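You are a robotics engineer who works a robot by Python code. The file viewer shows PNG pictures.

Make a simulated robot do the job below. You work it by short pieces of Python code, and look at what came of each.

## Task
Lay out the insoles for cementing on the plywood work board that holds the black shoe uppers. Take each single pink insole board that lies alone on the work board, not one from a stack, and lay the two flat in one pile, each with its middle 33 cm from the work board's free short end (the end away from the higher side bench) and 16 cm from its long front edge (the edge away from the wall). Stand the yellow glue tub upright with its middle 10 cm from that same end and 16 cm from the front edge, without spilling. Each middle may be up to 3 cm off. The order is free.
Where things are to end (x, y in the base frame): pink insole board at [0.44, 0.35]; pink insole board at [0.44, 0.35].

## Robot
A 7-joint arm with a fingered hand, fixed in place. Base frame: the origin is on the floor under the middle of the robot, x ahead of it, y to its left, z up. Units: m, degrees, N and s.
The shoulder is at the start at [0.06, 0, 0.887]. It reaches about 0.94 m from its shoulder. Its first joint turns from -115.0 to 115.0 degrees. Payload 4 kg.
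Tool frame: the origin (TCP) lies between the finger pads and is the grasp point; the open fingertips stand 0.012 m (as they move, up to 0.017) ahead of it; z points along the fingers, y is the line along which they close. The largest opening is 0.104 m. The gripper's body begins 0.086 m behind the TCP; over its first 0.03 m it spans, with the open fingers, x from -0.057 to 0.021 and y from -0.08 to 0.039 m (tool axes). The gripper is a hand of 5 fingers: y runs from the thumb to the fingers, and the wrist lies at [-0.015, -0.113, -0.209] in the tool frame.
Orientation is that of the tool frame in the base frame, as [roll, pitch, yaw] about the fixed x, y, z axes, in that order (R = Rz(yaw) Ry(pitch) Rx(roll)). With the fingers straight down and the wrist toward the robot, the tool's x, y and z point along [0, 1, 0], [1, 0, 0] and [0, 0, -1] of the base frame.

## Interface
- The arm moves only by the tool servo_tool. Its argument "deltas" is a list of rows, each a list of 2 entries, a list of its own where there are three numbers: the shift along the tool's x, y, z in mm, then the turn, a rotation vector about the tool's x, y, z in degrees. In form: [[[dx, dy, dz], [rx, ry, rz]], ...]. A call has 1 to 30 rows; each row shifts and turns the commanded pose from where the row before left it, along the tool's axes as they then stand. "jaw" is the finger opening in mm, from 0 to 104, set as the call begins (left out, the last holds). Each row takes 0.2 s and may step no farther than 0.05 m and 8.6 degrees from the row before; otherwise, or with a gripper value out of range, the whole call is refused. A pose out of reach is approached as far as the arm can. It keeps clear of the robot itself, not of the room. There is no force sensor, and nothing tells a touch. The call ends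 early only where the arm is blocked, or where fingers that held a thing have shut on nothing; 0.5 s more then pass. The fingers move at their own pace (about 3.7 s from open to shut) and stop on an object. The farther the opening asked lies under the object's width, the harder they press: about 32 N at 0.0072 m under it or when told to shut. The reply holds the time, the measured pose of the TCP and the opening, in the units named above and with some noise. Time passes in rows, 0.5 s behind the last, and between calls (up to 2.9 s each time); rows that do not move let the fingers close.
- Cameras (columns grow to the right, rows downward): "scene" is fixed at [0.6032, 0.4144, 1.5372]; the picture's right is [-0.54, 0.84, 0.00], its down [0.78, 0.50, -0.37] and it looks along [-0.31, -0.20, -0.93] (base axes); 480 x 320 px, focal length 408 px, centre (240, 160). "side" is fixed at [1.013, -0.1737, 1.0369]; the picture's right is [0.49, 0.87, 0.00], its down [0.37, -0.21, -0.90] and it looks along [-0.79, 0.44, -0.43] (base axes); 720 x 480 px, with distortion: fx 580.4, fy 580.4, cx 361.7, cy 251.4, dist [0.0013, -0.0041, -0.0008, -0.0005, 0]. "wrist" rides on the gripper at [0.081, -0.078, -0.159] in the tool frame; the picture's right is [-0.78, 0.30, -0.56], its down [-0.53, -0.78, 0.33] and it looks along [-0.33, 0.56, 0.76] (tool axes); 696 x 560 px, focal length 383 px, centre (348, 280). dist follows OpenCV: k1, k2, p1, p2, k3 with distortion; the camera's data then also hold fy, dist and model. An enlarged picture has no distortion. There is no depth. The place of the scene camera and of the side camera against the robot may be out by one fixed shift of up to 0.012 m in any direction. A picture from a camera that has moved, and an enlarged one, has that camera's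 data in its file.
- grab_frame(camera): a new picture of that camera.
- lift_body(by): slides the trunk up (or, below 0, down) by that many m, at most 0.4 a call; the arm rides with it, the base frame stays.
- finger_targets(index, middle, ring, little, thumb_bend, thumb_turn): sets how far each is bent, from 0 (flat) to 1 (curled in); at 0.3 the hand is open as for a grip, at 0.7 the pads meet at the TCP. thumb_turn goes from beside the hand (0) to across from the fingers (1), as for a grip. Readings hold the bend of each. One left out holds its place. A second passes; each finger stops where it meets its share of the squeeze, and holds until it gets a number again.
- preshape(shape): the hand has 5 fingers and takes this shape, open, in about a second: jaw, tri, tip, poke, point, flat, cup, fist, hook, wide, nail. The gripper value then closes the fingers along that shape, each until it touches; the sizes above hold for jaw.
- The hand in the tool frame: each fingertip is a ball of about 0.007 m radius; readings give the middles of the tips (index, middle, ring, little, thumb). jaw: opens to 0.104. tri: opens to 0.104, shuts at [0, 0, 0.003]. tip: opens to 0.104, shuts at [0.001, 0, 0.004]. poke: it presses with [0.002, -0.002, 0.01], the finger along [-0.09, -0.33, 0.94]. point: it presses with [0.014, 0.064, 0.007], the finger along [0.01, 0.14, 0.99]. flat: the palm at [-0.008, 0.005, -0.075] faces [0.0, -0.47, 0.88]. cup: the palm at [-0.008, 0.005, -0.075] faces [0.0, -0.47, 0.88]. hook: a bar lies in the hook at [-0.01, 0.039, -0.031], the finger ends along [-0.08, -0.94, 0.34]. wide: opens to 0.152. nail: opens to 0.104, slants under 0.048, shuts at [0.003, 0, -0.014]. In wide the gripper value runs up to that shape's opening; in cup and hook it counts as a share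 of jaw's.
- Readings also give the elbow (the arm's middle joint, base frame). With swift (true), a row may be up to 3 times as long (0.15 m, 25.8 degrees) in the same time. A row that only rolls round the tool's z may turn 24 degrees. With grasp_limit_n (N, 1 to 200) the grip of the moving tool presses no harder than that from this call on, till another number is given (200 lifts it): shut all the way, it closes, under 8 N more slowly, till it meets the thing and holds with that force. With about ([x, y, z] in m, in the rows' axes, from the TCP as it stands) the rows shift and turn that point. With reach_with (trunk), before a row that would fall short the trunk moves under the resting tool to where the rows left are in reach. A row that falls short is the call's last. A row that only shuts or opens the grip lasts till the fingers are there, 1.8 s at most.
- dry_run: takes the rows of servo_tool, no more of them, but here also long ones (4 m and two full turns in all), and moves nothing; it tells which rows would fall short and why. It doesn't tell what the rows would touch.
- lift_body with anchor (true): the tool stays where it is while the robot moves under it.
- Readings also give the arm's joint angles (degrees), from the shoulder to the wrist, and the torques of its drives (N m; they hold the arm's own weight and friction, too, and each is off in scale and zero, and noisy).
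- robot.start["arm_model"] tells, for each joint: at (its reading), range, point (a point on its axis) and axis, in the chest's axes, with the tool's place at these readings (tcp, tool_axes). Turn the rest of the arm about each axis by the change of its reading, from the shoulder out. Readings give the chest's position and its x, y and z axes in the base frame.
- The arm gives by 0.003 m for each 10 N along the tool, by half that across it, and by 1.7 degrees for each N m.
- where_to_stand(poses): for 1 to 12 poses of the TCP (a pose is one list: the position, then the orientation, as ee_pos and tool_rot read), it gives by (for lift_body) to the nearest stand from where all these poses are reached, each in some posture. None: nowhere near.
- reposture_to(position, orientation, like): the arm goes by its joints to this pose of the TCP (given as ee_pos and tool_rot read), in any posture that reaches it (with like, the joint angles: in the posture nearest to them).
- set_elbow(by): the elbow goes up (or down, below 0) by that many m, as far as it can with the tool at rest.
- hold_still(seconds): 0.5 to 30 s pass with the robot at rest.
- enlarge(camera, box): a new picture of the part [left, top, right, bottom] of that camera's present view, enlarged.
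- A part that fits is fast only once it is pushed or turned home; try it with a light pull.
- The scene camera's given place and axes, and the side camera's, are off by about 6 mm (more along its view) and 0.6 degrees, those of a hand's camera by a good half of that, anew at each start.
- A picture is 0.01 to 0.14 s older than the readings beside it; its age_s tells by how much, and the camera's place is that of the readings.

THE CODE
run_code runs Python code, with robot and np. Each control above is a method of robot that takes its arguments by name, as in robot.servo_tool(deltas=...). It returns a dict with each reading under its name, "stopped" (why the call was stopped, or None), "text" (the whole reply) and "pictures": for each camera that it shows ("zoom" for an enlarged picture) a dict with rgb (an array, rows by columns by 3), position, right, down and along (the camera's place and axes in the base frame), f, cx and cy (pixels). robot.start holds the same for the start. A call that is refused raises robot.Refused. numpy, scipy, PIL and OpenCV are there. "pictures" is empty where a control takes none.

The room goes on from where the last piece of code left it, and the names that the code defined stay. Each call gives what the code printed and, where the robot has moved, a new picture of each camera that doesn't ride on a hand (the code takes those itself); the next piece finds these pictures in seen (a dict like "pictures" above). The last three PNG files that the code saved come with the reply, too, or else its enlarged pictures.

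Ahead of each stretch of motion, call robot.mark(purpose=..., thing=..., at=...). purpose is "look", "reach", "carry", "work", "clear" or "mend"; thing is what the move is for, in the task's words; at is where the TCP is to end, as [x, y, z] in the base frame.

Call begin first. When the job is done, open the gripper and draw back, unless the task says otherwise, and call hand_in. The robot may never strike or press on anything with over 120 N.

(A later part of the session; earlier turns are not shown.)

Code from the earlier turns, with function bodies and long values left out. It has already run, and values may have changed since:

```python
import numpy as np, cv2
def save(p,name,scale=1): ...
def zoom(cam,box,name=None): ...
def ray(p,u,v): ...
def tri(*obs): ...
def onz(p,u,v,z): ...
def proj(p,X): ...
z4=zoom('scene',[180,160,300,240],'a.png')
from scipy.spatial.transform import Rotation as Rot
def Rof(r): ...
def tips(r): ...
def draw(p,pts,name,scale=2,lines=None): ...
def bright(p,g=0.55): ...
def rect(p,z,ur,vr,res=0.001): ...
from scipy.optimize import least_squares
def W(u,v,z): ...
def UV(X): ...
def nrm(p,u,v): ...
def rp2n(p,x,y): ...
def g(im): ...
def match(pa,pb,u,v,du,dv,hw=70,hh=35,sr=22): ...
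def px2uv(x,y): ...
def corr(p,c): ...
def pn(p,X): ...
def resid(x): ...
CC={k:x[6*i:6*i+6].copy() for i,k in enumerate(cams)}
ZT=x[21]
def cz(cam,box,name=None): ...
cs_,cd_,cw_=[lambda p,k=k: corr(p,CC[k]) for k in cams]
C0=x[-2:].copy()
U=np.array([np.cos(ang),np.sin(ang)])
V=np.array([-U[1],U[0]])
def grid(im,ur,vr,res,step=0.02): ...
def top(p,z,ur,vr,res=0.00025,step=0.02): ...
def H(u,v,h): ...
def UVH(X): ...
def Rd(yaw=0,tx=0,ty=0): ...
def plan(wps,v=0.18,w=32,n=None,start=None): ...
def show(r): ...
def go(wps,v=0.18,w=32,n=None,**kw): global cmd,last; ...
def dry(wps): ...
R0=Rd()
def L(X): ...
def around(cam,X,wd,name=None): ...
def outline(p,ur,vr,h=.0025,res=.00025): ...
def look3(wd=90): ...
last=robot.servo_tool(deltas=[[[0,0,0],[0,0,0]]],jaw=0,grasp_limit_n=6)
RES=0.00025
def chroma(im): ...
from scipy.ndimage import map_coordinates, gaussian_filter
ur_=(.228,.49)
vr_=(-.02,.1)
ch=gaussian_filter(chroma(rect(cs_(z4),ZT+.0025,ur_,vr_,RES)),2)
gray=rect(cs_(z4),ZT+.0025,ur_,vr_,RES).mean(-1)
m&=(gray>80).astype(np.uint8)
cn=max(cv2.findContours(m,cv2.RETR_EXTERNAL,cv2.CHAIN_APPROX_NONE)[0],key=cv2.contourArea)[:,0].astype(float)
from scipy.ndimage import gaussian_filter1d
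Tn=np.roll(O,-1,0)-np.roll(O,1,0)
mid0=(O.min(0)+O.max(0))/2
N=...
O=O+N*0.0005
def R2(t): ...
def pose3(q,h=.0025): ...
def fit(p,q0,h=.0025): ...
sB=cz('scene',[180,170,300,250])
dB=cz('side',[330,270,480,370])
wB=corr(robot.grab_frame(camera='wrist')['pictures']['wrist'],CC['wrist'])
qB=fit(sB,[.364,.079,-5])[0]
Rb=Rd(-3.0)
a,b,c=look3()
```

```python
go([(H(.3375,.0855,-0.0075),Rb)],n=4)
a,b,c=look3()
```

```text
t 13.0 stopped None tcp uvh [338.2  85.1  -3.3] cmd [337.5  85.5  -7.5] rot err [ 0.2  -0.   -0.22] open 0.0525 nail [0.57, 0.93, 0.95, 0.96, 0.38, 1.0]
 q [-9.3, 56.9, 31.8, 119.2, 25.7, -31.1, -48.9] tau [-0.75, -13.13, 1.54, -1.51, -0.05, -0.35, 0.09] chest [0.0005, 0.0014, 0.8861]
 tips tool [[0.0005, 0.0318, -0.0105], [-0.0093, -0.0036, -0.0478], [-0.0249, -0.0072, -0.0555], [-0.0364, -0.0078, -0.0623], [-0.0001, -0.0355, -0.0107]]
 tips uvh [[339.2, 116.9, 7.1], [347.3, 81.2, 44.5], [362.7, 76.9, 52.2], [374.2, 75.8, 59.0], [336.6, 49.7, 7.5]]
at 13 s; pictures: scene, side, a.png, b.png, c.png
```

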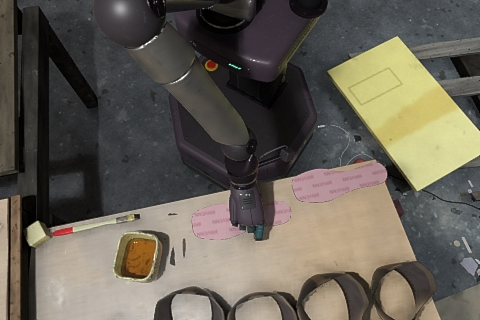

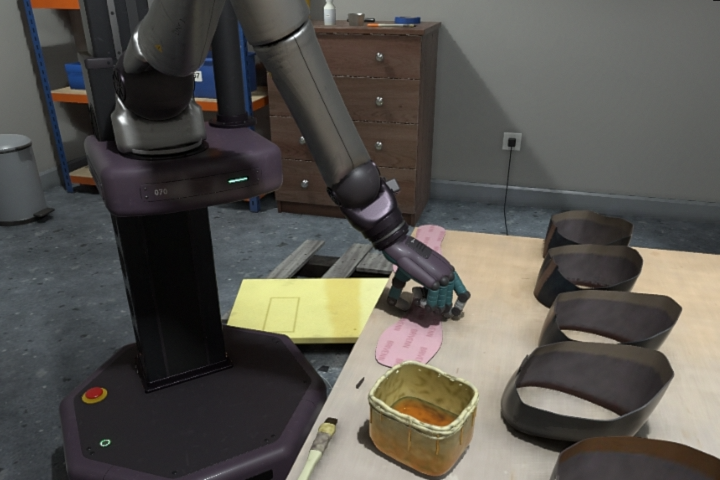

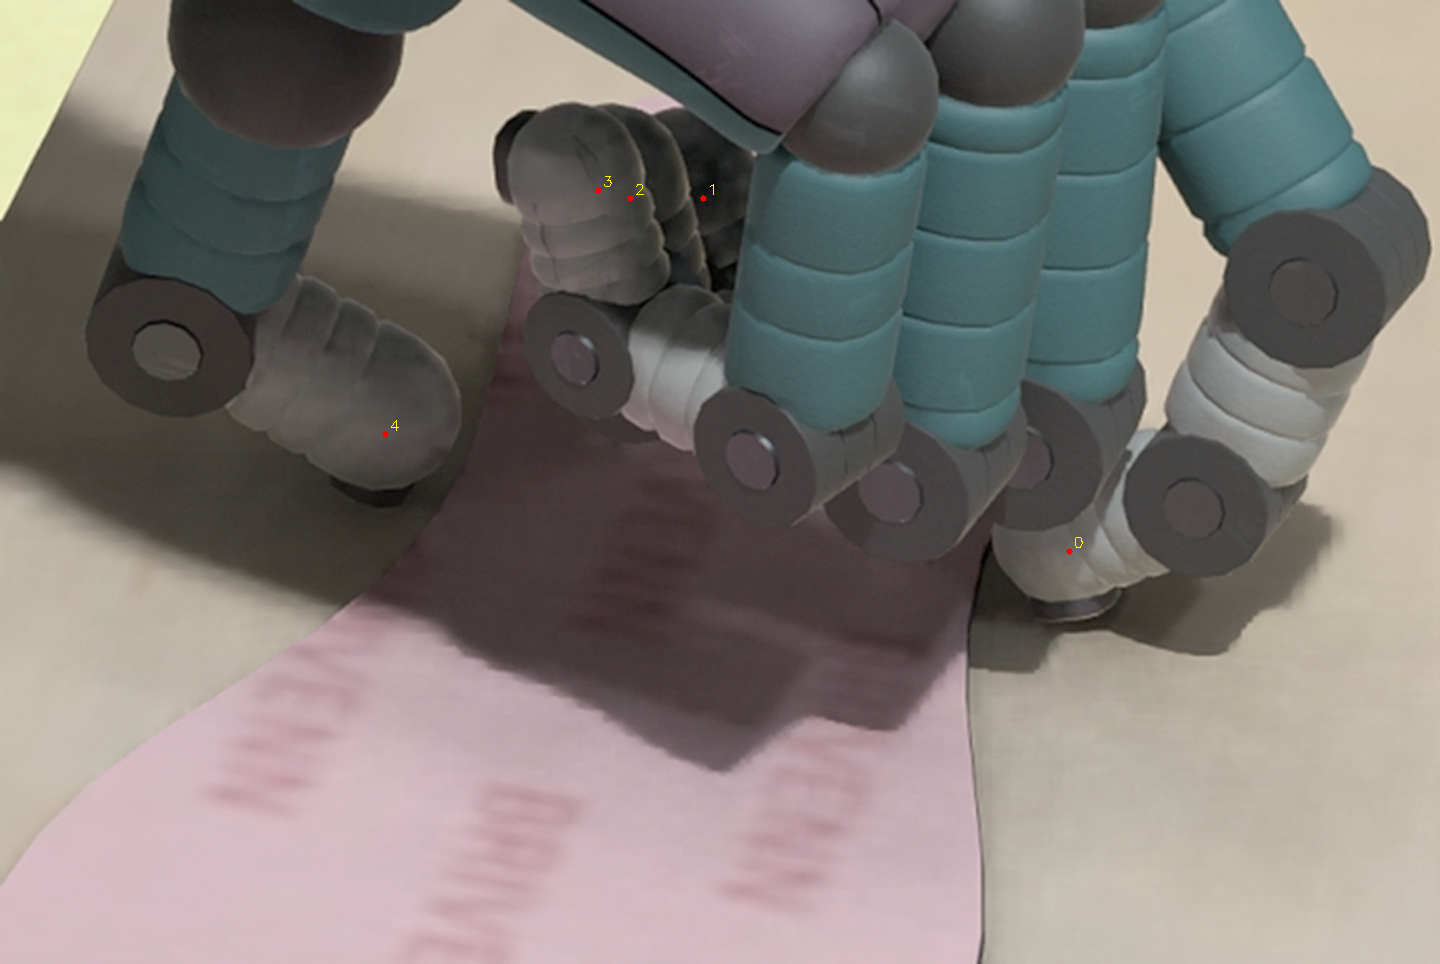

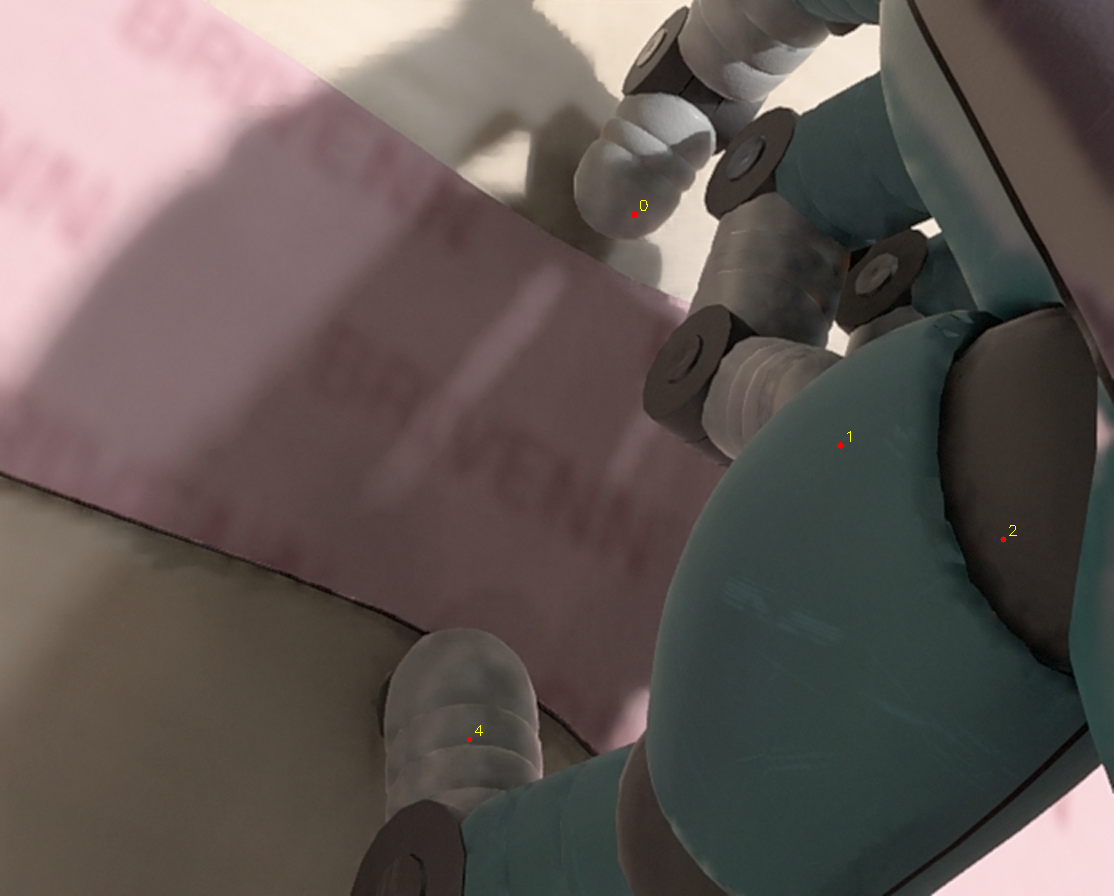

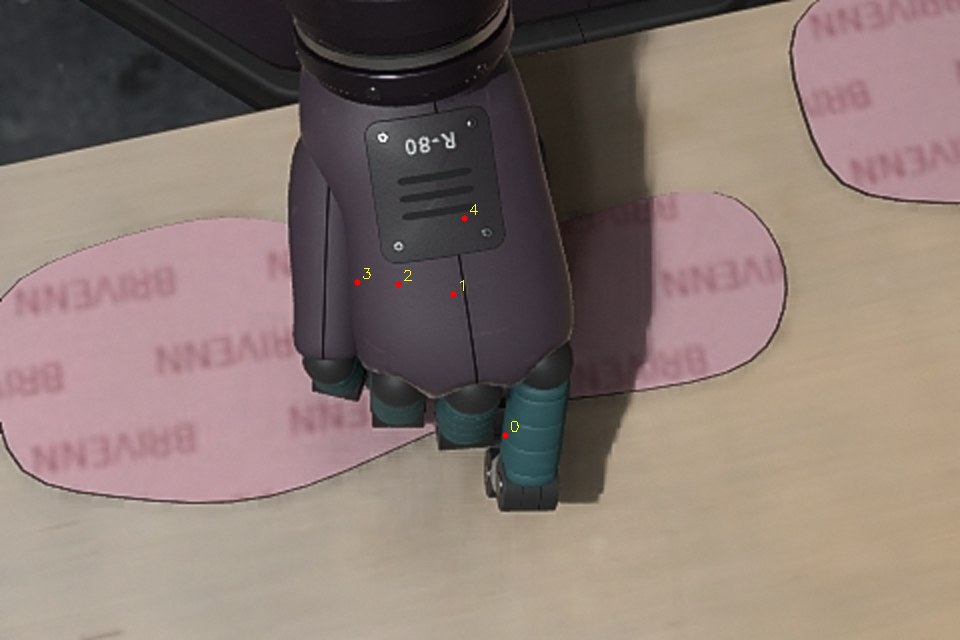

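```python
robot.mark(purpose='reach',thing='pink insole board',at=L(H(.3375,.085,-0.006)))
go([(H(.3375,.0852,-0.009),Rb)],n=2,jaw=36,grasp_limit_n=5)
a,b,c=look3()
```

```text
t 14.5 stopped None tcp uvh [335.6  85.2  -3.4] cmd [337.5  85.2  -9. ] rot err [ 0.1  -0.   -0.22] open 0.0502 nail [0.58, 0.98, 1.0, 1.0, 0.38, 1.0]
 q [-9.4, 57.3, 31.7, 119.1, 25.5, -31.4, -48.8] tau [-0.16, -11.56, 1.79, -0.05, -0.05, 0.0, 0.15] chest [0.0007, 0.0015, 0.8859]
 tips tool [[0.0, 0.0329, -0.012], [-0.0083, -0.0045, -0.0548], [-0.0235, -0.0087, -0.0615], [-0.0357, -0.0083, -0.0688], [-0.0002, -0.0334, -0.0133]]
 tips uvh [[337.2, 118.1, 8.5], [343.7, 80.4, 51.4], [358.7, 75.5, 58.1], [370.9, 75.3, 65.4], [334.2, 51.9, 10.0]]
at 14 s; pictures: scene, side, a.png, b.png, c.png
```

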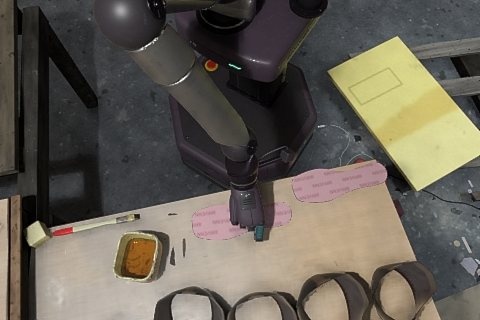

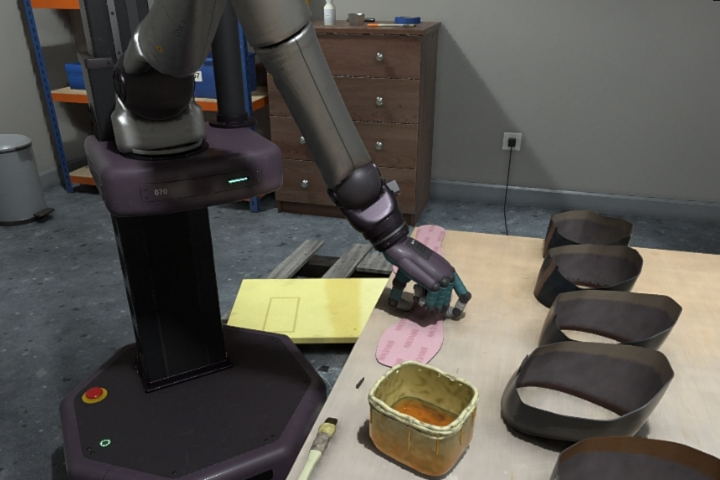

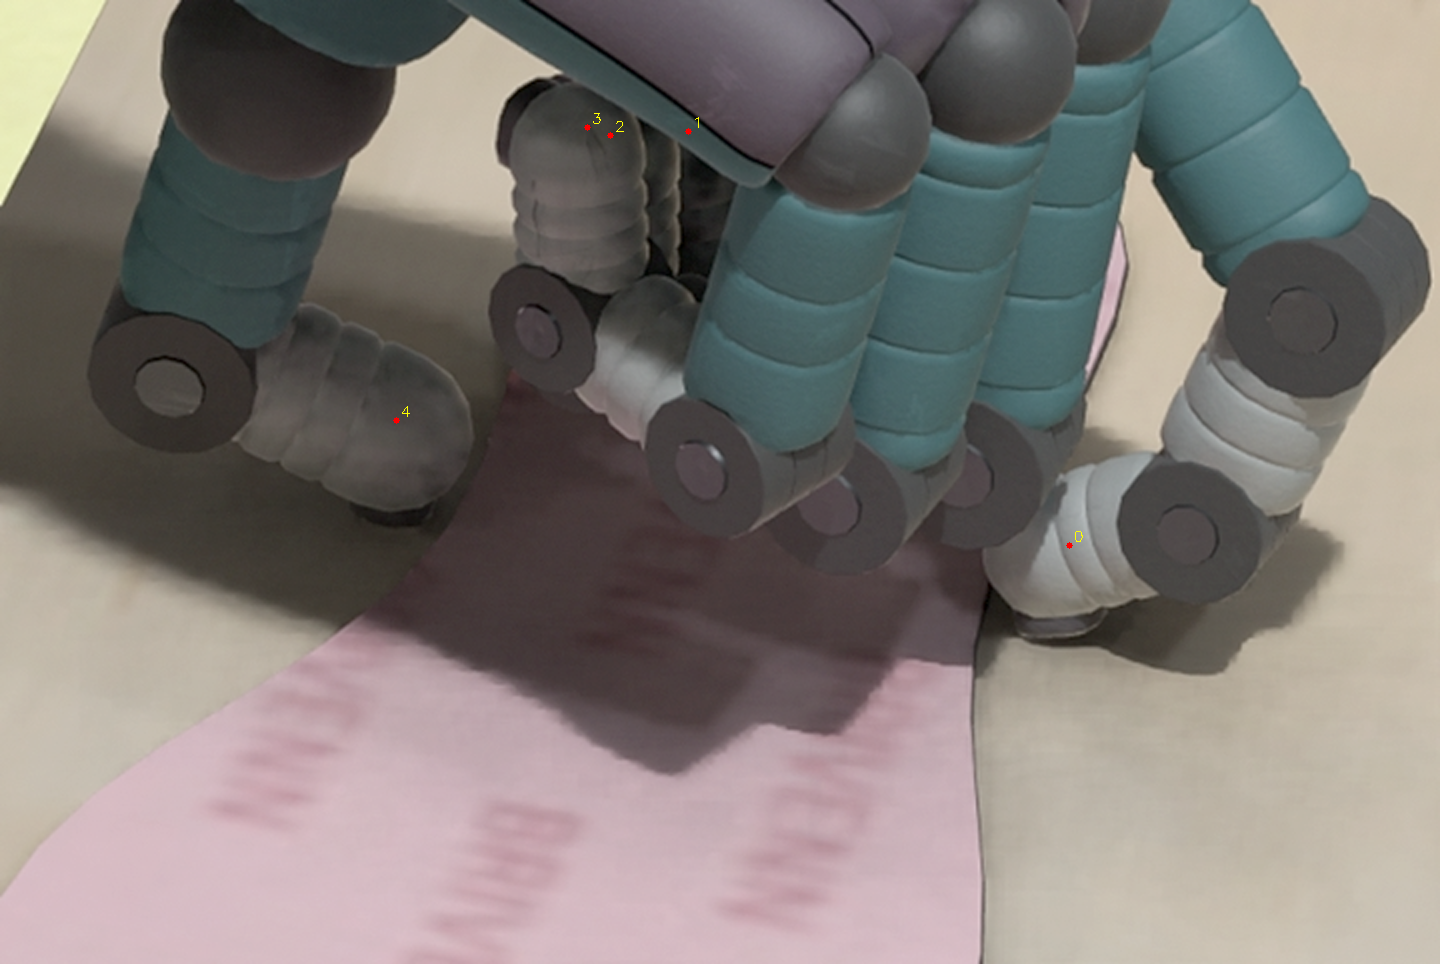

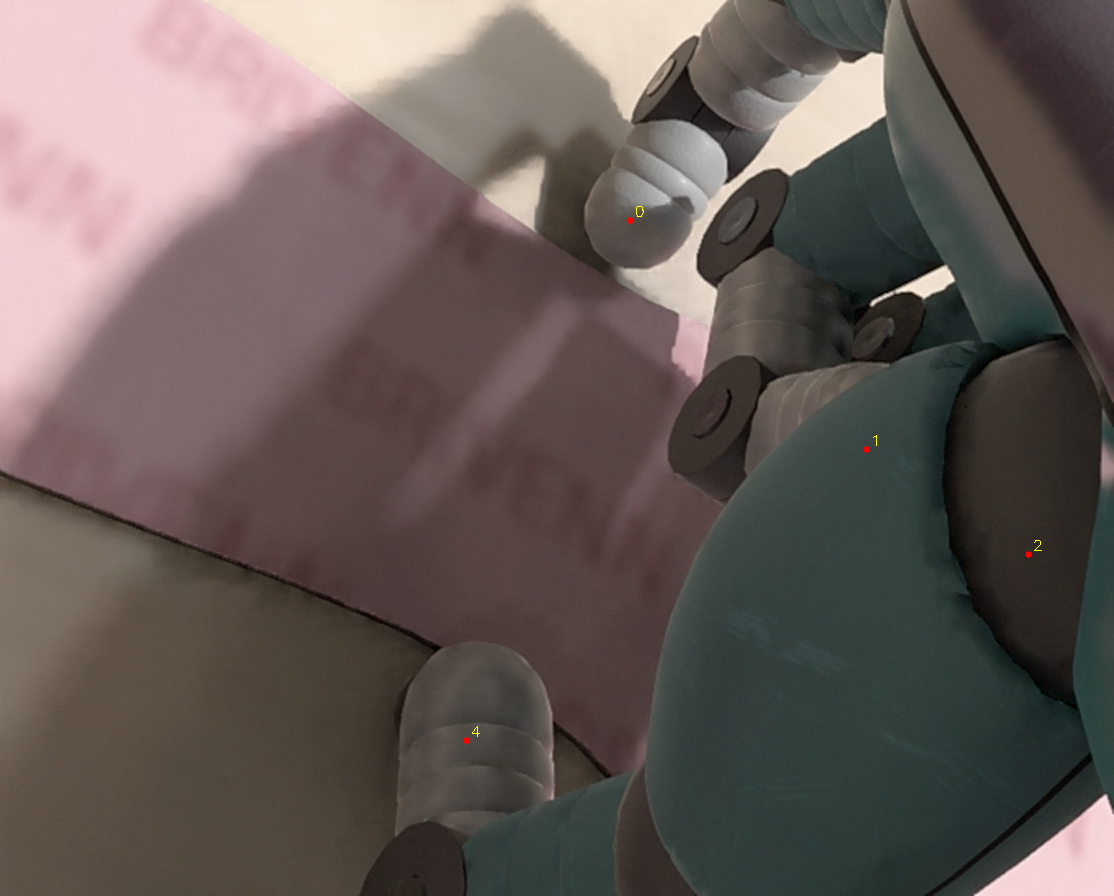

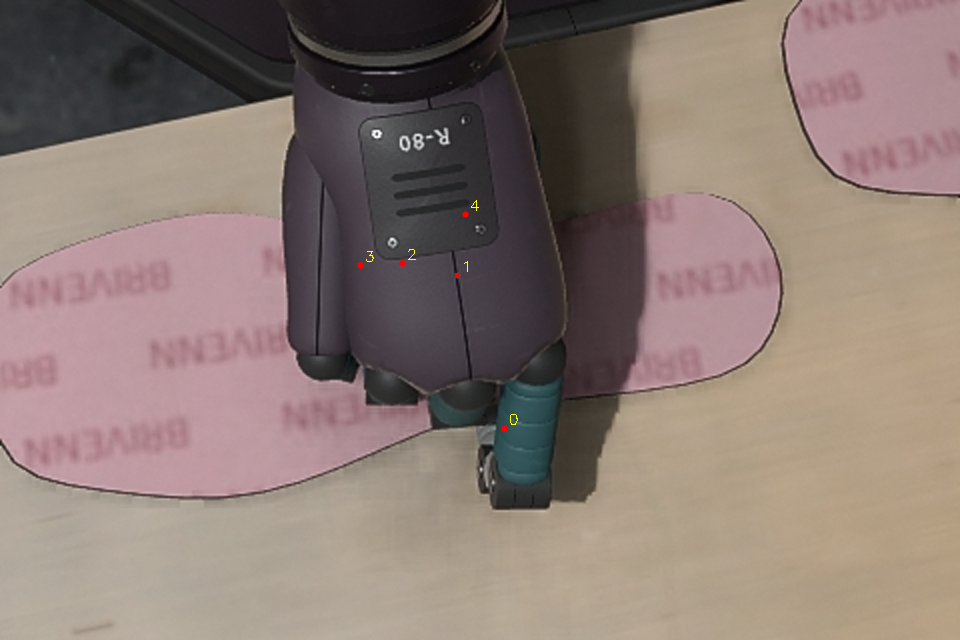

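```python
robot.mark(purpose='carry',thing='pink insole board',at=L(H(.297,.164,-0.003)))
go([(H(.3375,.0852,0.011),Rb)],n=5)
a,b,c=look3(160)
```

```text
t 15.9 stopped None tcp uvh [338.2  85.5  10.4] cmd [337.5  85.2  11. ] rot err [ 0.2   0.1  -0.22] open 0.0507 nail [0.58, 1.0, 1.0, 1.0, 0.38, 1.0]
 q [-9.5, 53.9, 31.8, 120.2, 27.2, -29.4, -48.9] tau [-0.19, -16.15, 3.38, -1.47, -0.15, -0.55, 0.2] chest [0.001, 0.0018, 0.8858]
 tips tool [[-0.0006, 0.0321, -0.012], [-0.0084, -0.0031, -0.0577], [-0.025, -0.0055, -0.0636], [-0.0371, -0.0058, -0.0683], [0.0005, -0.0328, -0.0114]]
 tips uvh [[340.4, 117.5, 22.3], [346.6, 82.2, 68.1], [363.1, 79.0, 74.0], [375.1, 78.1, 78.7], [336.2, 52.8, 21.9]]
at 16 s; pictures: scene, side, a.png, b.png, c.png
```

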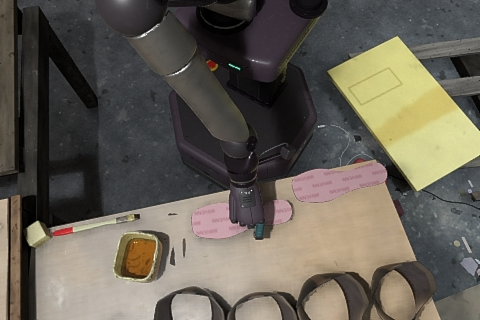

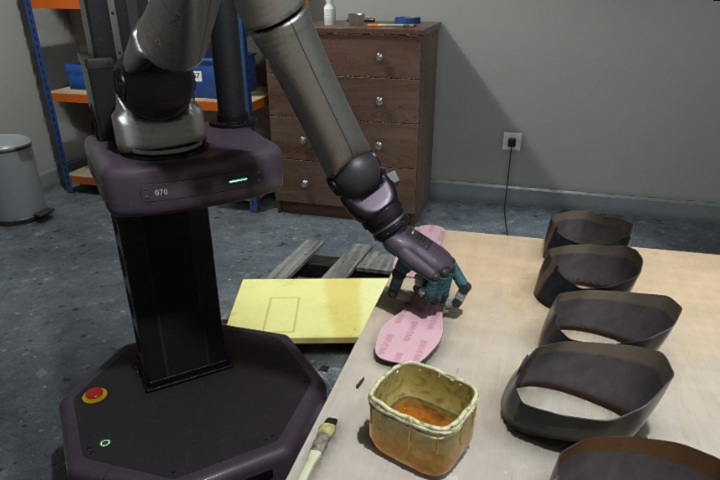

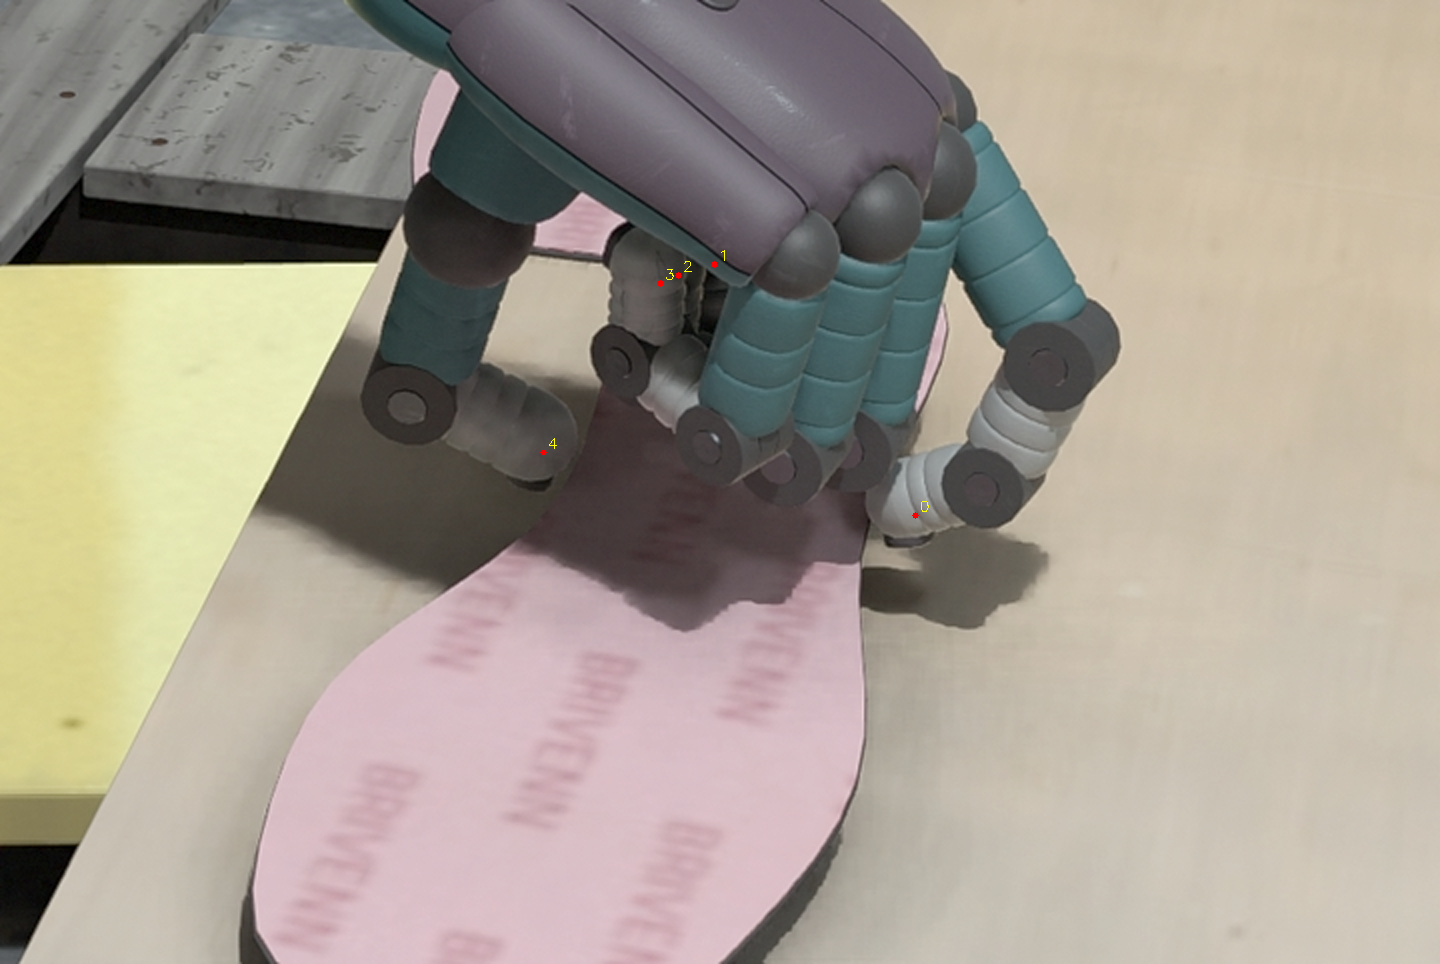

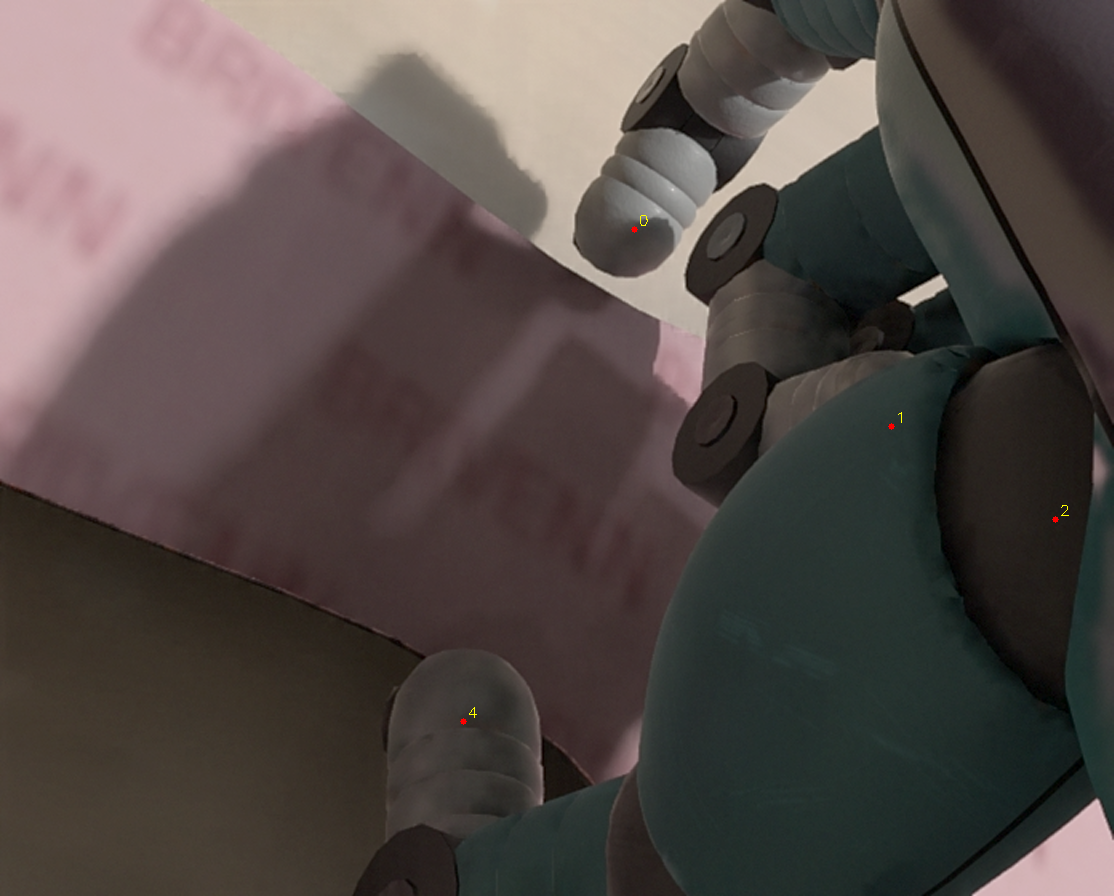

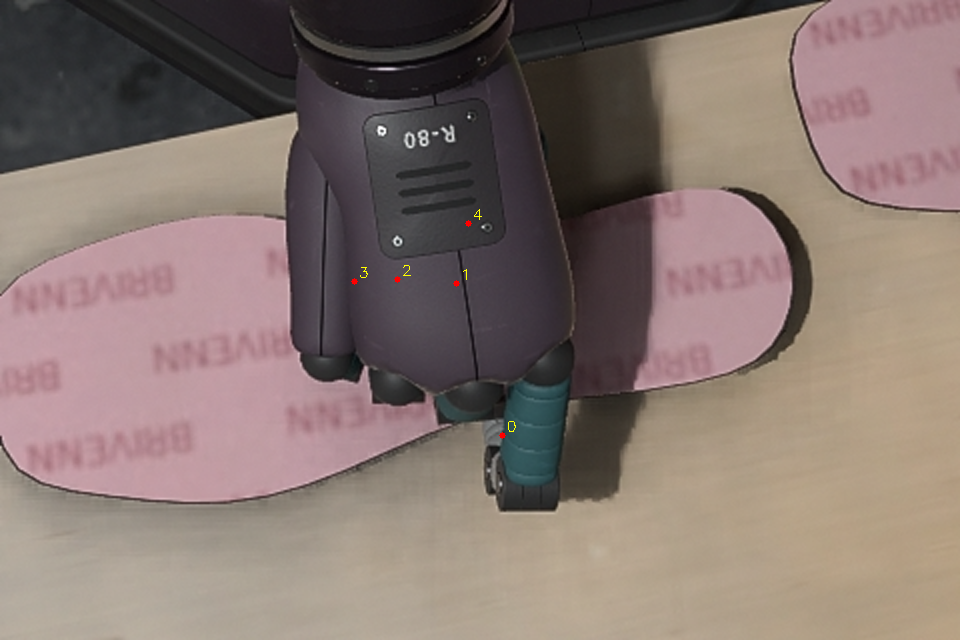

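```python
def pts6(q,off=0):
    R=Rot.from_euler('xyz',q[3:6],degrees=True).as_matrix()
    P=np.concatenate([O[:,None]+np.atleast_1d(off)[None,:,None]*N[:,None],np.zeros((len(O),np.size(off),1))],-1)@R.T+q[:3]
    return np.dstack([C0[0]+P[...,0]*U[0]+P[...,1]*V[0],C0[1]+P[...,0]*U[1]+P[...,1]*V[1],ZT+P[...,2]])
def fit6(ps,q0):
    q=np.array(q0,float); chs=[gaussian_filter(chroma(np.asarray(p['rgb'])),1) for p in ps]
    for rng in (.012,.006,.003,.003):
        s=np.arange(-rng,rng,.0002); obs=[]
        for p,ch in zip(ps,chs):
            px=proj(p,pts6(q,s)); val=map_coordinates(ch,[px[...,1]-.5,px[...,0]-.5],order=1,cval=np.nan)
            d=np.nan_to_num(-np.gradient(gaussian_filter1d(val,3,axis=1),axis=1));k=d.argmax(1)
            ok=(val[:,2]>0.04)&(val[:,-3]<0.015)
            c=proj(p,pts6(q)[:,0]);t=np.roll(c,-1,0)-np.roll(c,1,0);n=np.c_[t[:,1],-t[:,0]];n/=np.linalg.norm(n,axis=1)[:,None]
            sc=((pts6(q)[:,0]-p['position'])@p['along'])/p['f']
            obs.append((p,ok,px[np.arange(len(k)),k],n*sc[:,None]))
        f=lambda y:np.concatenate([((proj(p,pts6(y,-.0002)[:,0])-e)*n).sum(1)[ok] for p,ok,e,n in obs])
        so=least_squares(f,q,loss='cauchy',f_scale=rng/8,x_scale=[.001]*3+[1]*3);q=so.x
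    print('mid uvh',np.round(q[:3]*1000,1),'roll,pitch,yaw',np.round(q[3:],1),'n',[int(o[1].sum()) for o in obs],'res',round(np.median(abs(so.fun))*1000,2))
    return q
def meas(q0):
    X=H(*q0[:3]); ps=[around('scene',X,120),around('side',X,180)]
    return fit6(ps,q0),ps
q,ps=meas([.366,.08,.012,0,2,-4])
draw(ps[1],[],'a.png',1.5,[pts6(q)[:,0]])
```

```text
mid uvh [366.   78.9  16.7] roll,pitch,yaw [ 0.1  2.7 -4.3] n [240, 203] res 0.19
at 16 s; pictures: a.png
```

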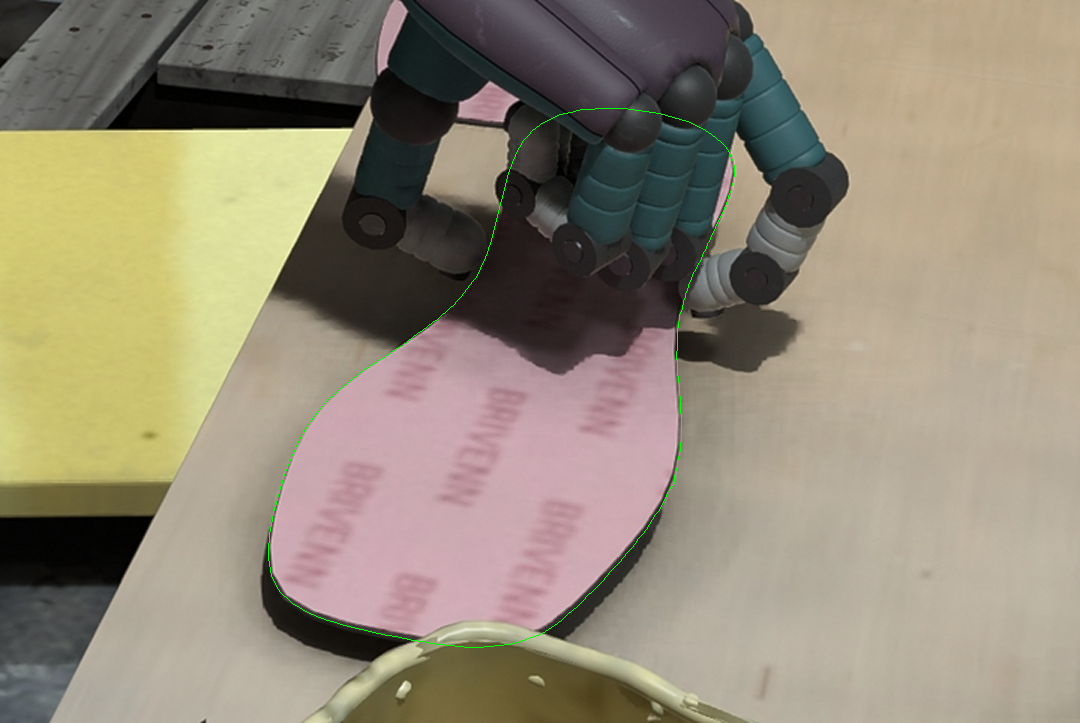

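```python
Rp=Rd(1.3)
robot.mark(purpose='carry',thing='pink insole board',at=L(H(.293,.163,-0.004)))
go([(H(.318,.12,.016),Rd(-1)),(H(.294,.161,.010),Rp),(H(.293,.163,-.004),Rp)],v=0.06)
q,ps=meas([.322,.159,.003,0,0,0])
if last['stopped'] is None and q[2]<0.0055:
    robot.mark(purpose='clear',thing='pink insole board',at=L(H(.293,.163,0.002)))
    go([(H(.293,.163,.002),Rp)],n=3,jaw=57)
    q,ps=meas(q)
a,b,c=look3(120)
```

```text
t 18.5 stopped None tcp uvh [293.1 163.   -2.5] cmd [293. 163.  -4.] rot err [ 0.   -0.   -0.22] open 0.0507 nail [0.58, 1.0, 1.0, 1.0, 0.38, 1.0]
 q [-22.4, 58.3, 27.1, 105.0, 36.9, -22.2, -55.4] tau [0.27, -18.09, 3.49, -3.12, -0.18, -0.66, 0.21] chest [0.0011, 0.0022, 0.8859]
 tips tool [[-0.0006, 0.0321, -0.012], [-0.0084, -0.0031, -0.0577], [-0.025, -0.0055, -0.0636], [-0.0371, -0.0058, -0.0683], [0.0005, -0.0328, -0.0114]]
 tips uvh [[292.9, 195.1, 9.5], [301.6, 160.1, 55.2], [318.3, 158.1, 61.1], [330.4, 158.2, 65.8], [293.5, 130.2, 8.9]]
mid uvh [321.8 158.9   3.5] roll,pitch,yaw [ 0.6  0.5 -0.3] n [246, 235] res 0.19
t 19.7 stopped None tcp uvh [293.9 162.9   2.8] cmd [293. 163.   2.] rot err [ 0.   -0.   -0.22] open 0.0572 nail [0.53, 0.94, 0.97, 0.97, 0.38, 1.0]
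 q [-22.6, 57.3, 26.8, 105.3, 37.6, -21.5, -55.5] tau [-0.73, -18.28, 3.44, -2.9, -0.12, -0.7, 0.17] chest [0.0011, 0.0022, 0.8859]
 tips tool [[0.0002, 0.0353, -0.0063], [-0.009, -0.0036, -0.0488], [-0.0256, -0.0068, -0.0584], [-0.036, -0.0075, -0.0626], [0.0005, -0.036, -0.0076]]
 tips uvh [[292.8, 198.2, 9.1], [303.0, 159.6, 51.6], [319.7, 156.8, 61.2], [330.1, 156.4, 65.4], [294.4, 126.9, 10.4]]
mid uvh [322.2 158.8   2.6] roll,pitch,yaw [0.  0.2 0.3] n [248, 246] res 0.19
at 20 s; pictures: scene, side, a.png, b.png, c.png
```

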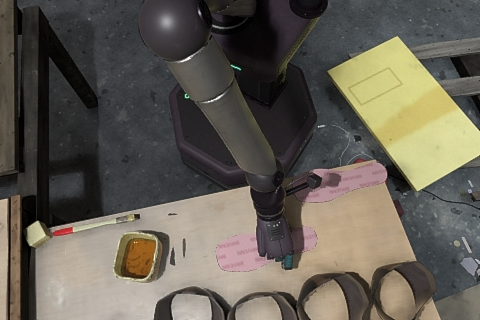

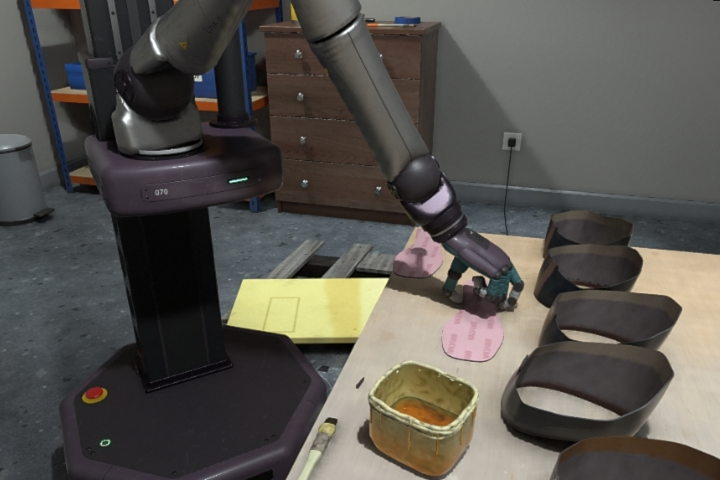

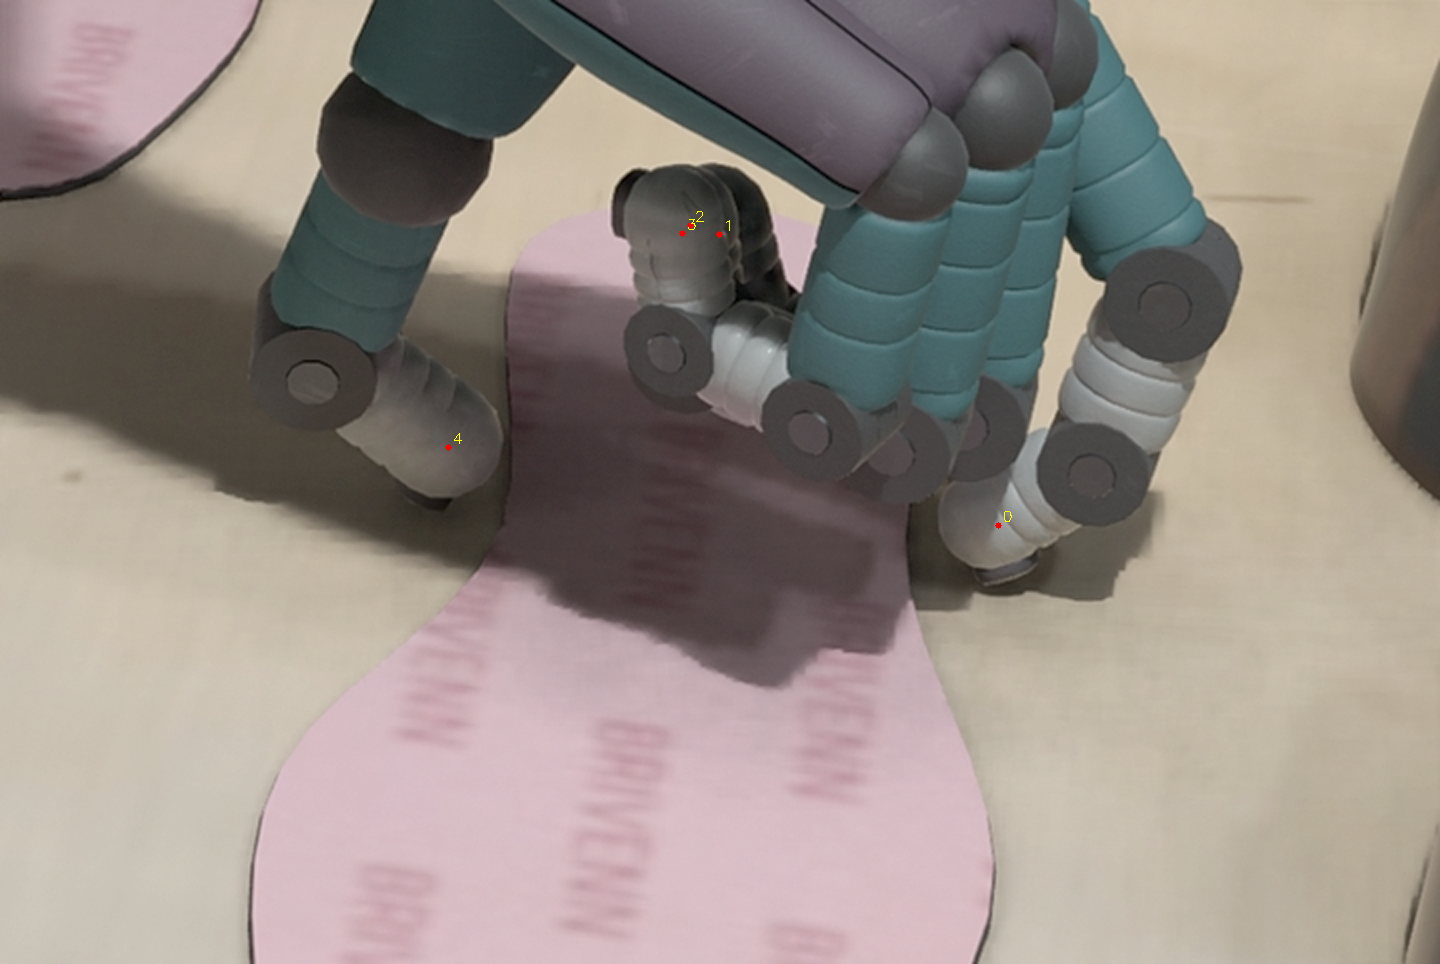

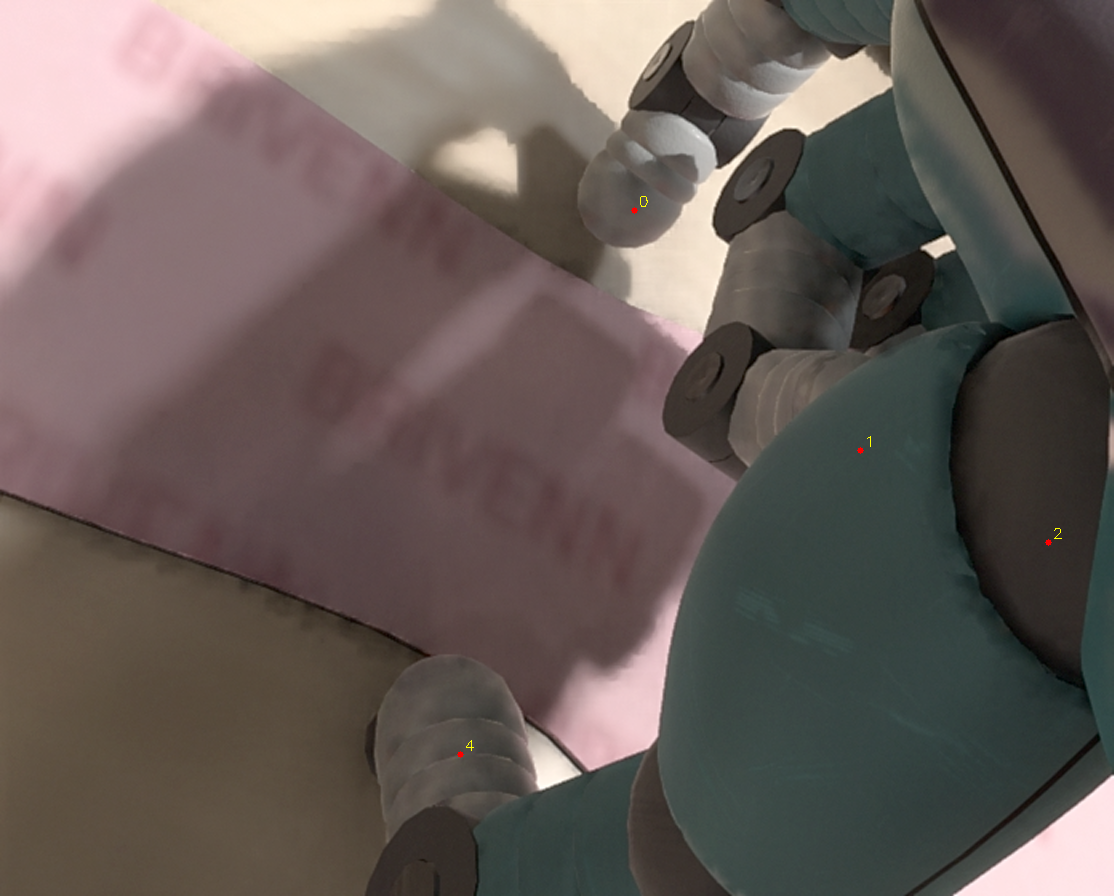

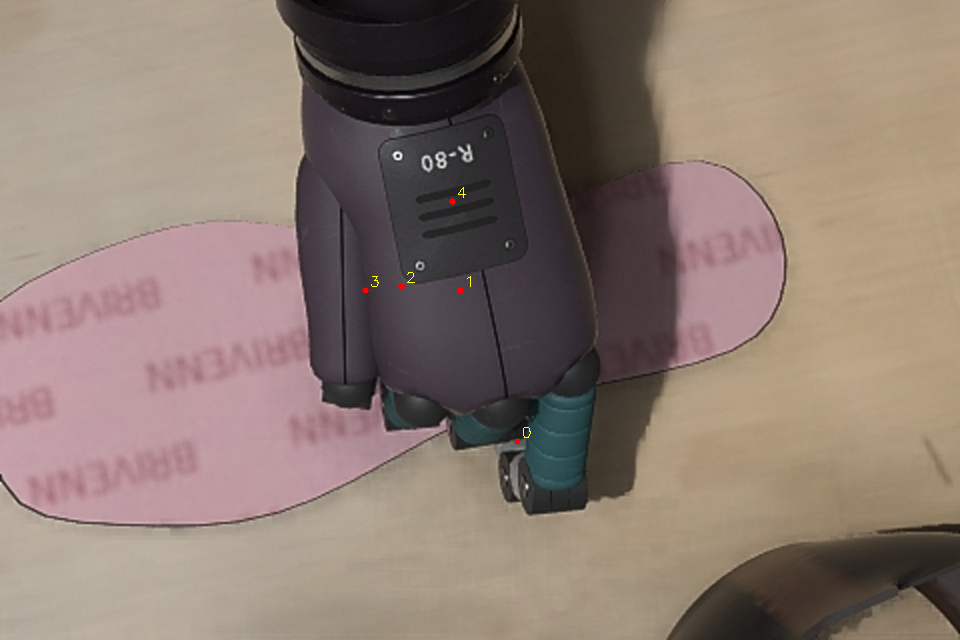

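```python
qB=q.copy()
qA,ps=meas([.1055,.037,.0025,0,0,0])
def grip_for(q): 
    t=q[:2]+R2(q[5])@np.array([-.0288,.0041]); return t,Rd(q[5]+1.2)
t,Ra=grip_for(qA)
robot.mark(purpose='reach',thing='pink insole board',at=L(H(*t,-0.004)))
go([(H(.290,.161,.022),Rp),(H(.19,.10,.038),Rp),(H(t[0]+.01,t[1]+.005,.022),Ra),(H(*t,.008),Ra)],v=0.14,jaw=54)
qA,ps=meas(qA)
wB=corr(robot.grab_frame(camera='wrist')['pictures']['wrist'],CC['wrist']);print(fit(wB,[qA[0],qA[1],qA[5]]))
a,b,c=look3(90)
```

```text
mid uvh [105.8  37.3   2.5] roll,pitch,yaw [ 0.   0.5 -0.1] n [289, 234] res 0.19
t 22.6 stopped None tcp uvh [75.2 38.1  7.1] cmd [77.  41.5  8. ] rot err [ 0.1  -0.   -0.25] open 0.0544 nail [0.55, 0.93, 0.95, 0.96, 0.38, 1.0]
 q [-51.4, 57.0, 35.0, 115.5, 57.0, -47.5, -44.7] tau [-0.49, -16.07, 3.18, -1.71, -0.43, -0.76, 0.23] chest [0.0003, 0.0021, 0.8873]
 tips tool [[0.001, 0.0342, -0.0096], [-0.0085, -0.004, -0.0471], [-0.0256, -0.0069, -0.0557], [-0.0356, -0.008, -0.0622], [0.0003, -0.0349, -0.0097]]
 tips uvh [[73.4, 72.3, 16.6], [83.8, 34.4, 54.2], [100.9, 31.9, 62.8], [111.0, 31.0, 69.3], [75.7, 3.2, 16.9]]
mid uvh [105.9  37.3   2.4] roll,pitch,yaw [-0.5  0.2 -0.1] n [217, 248] res 0.19
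(array([0.1021, 0.0368, 0.4443]), 183, 0.17, np.float64(-0.67))
at 23 s; pictures: scene, side, a.png, b.png, c.png
```

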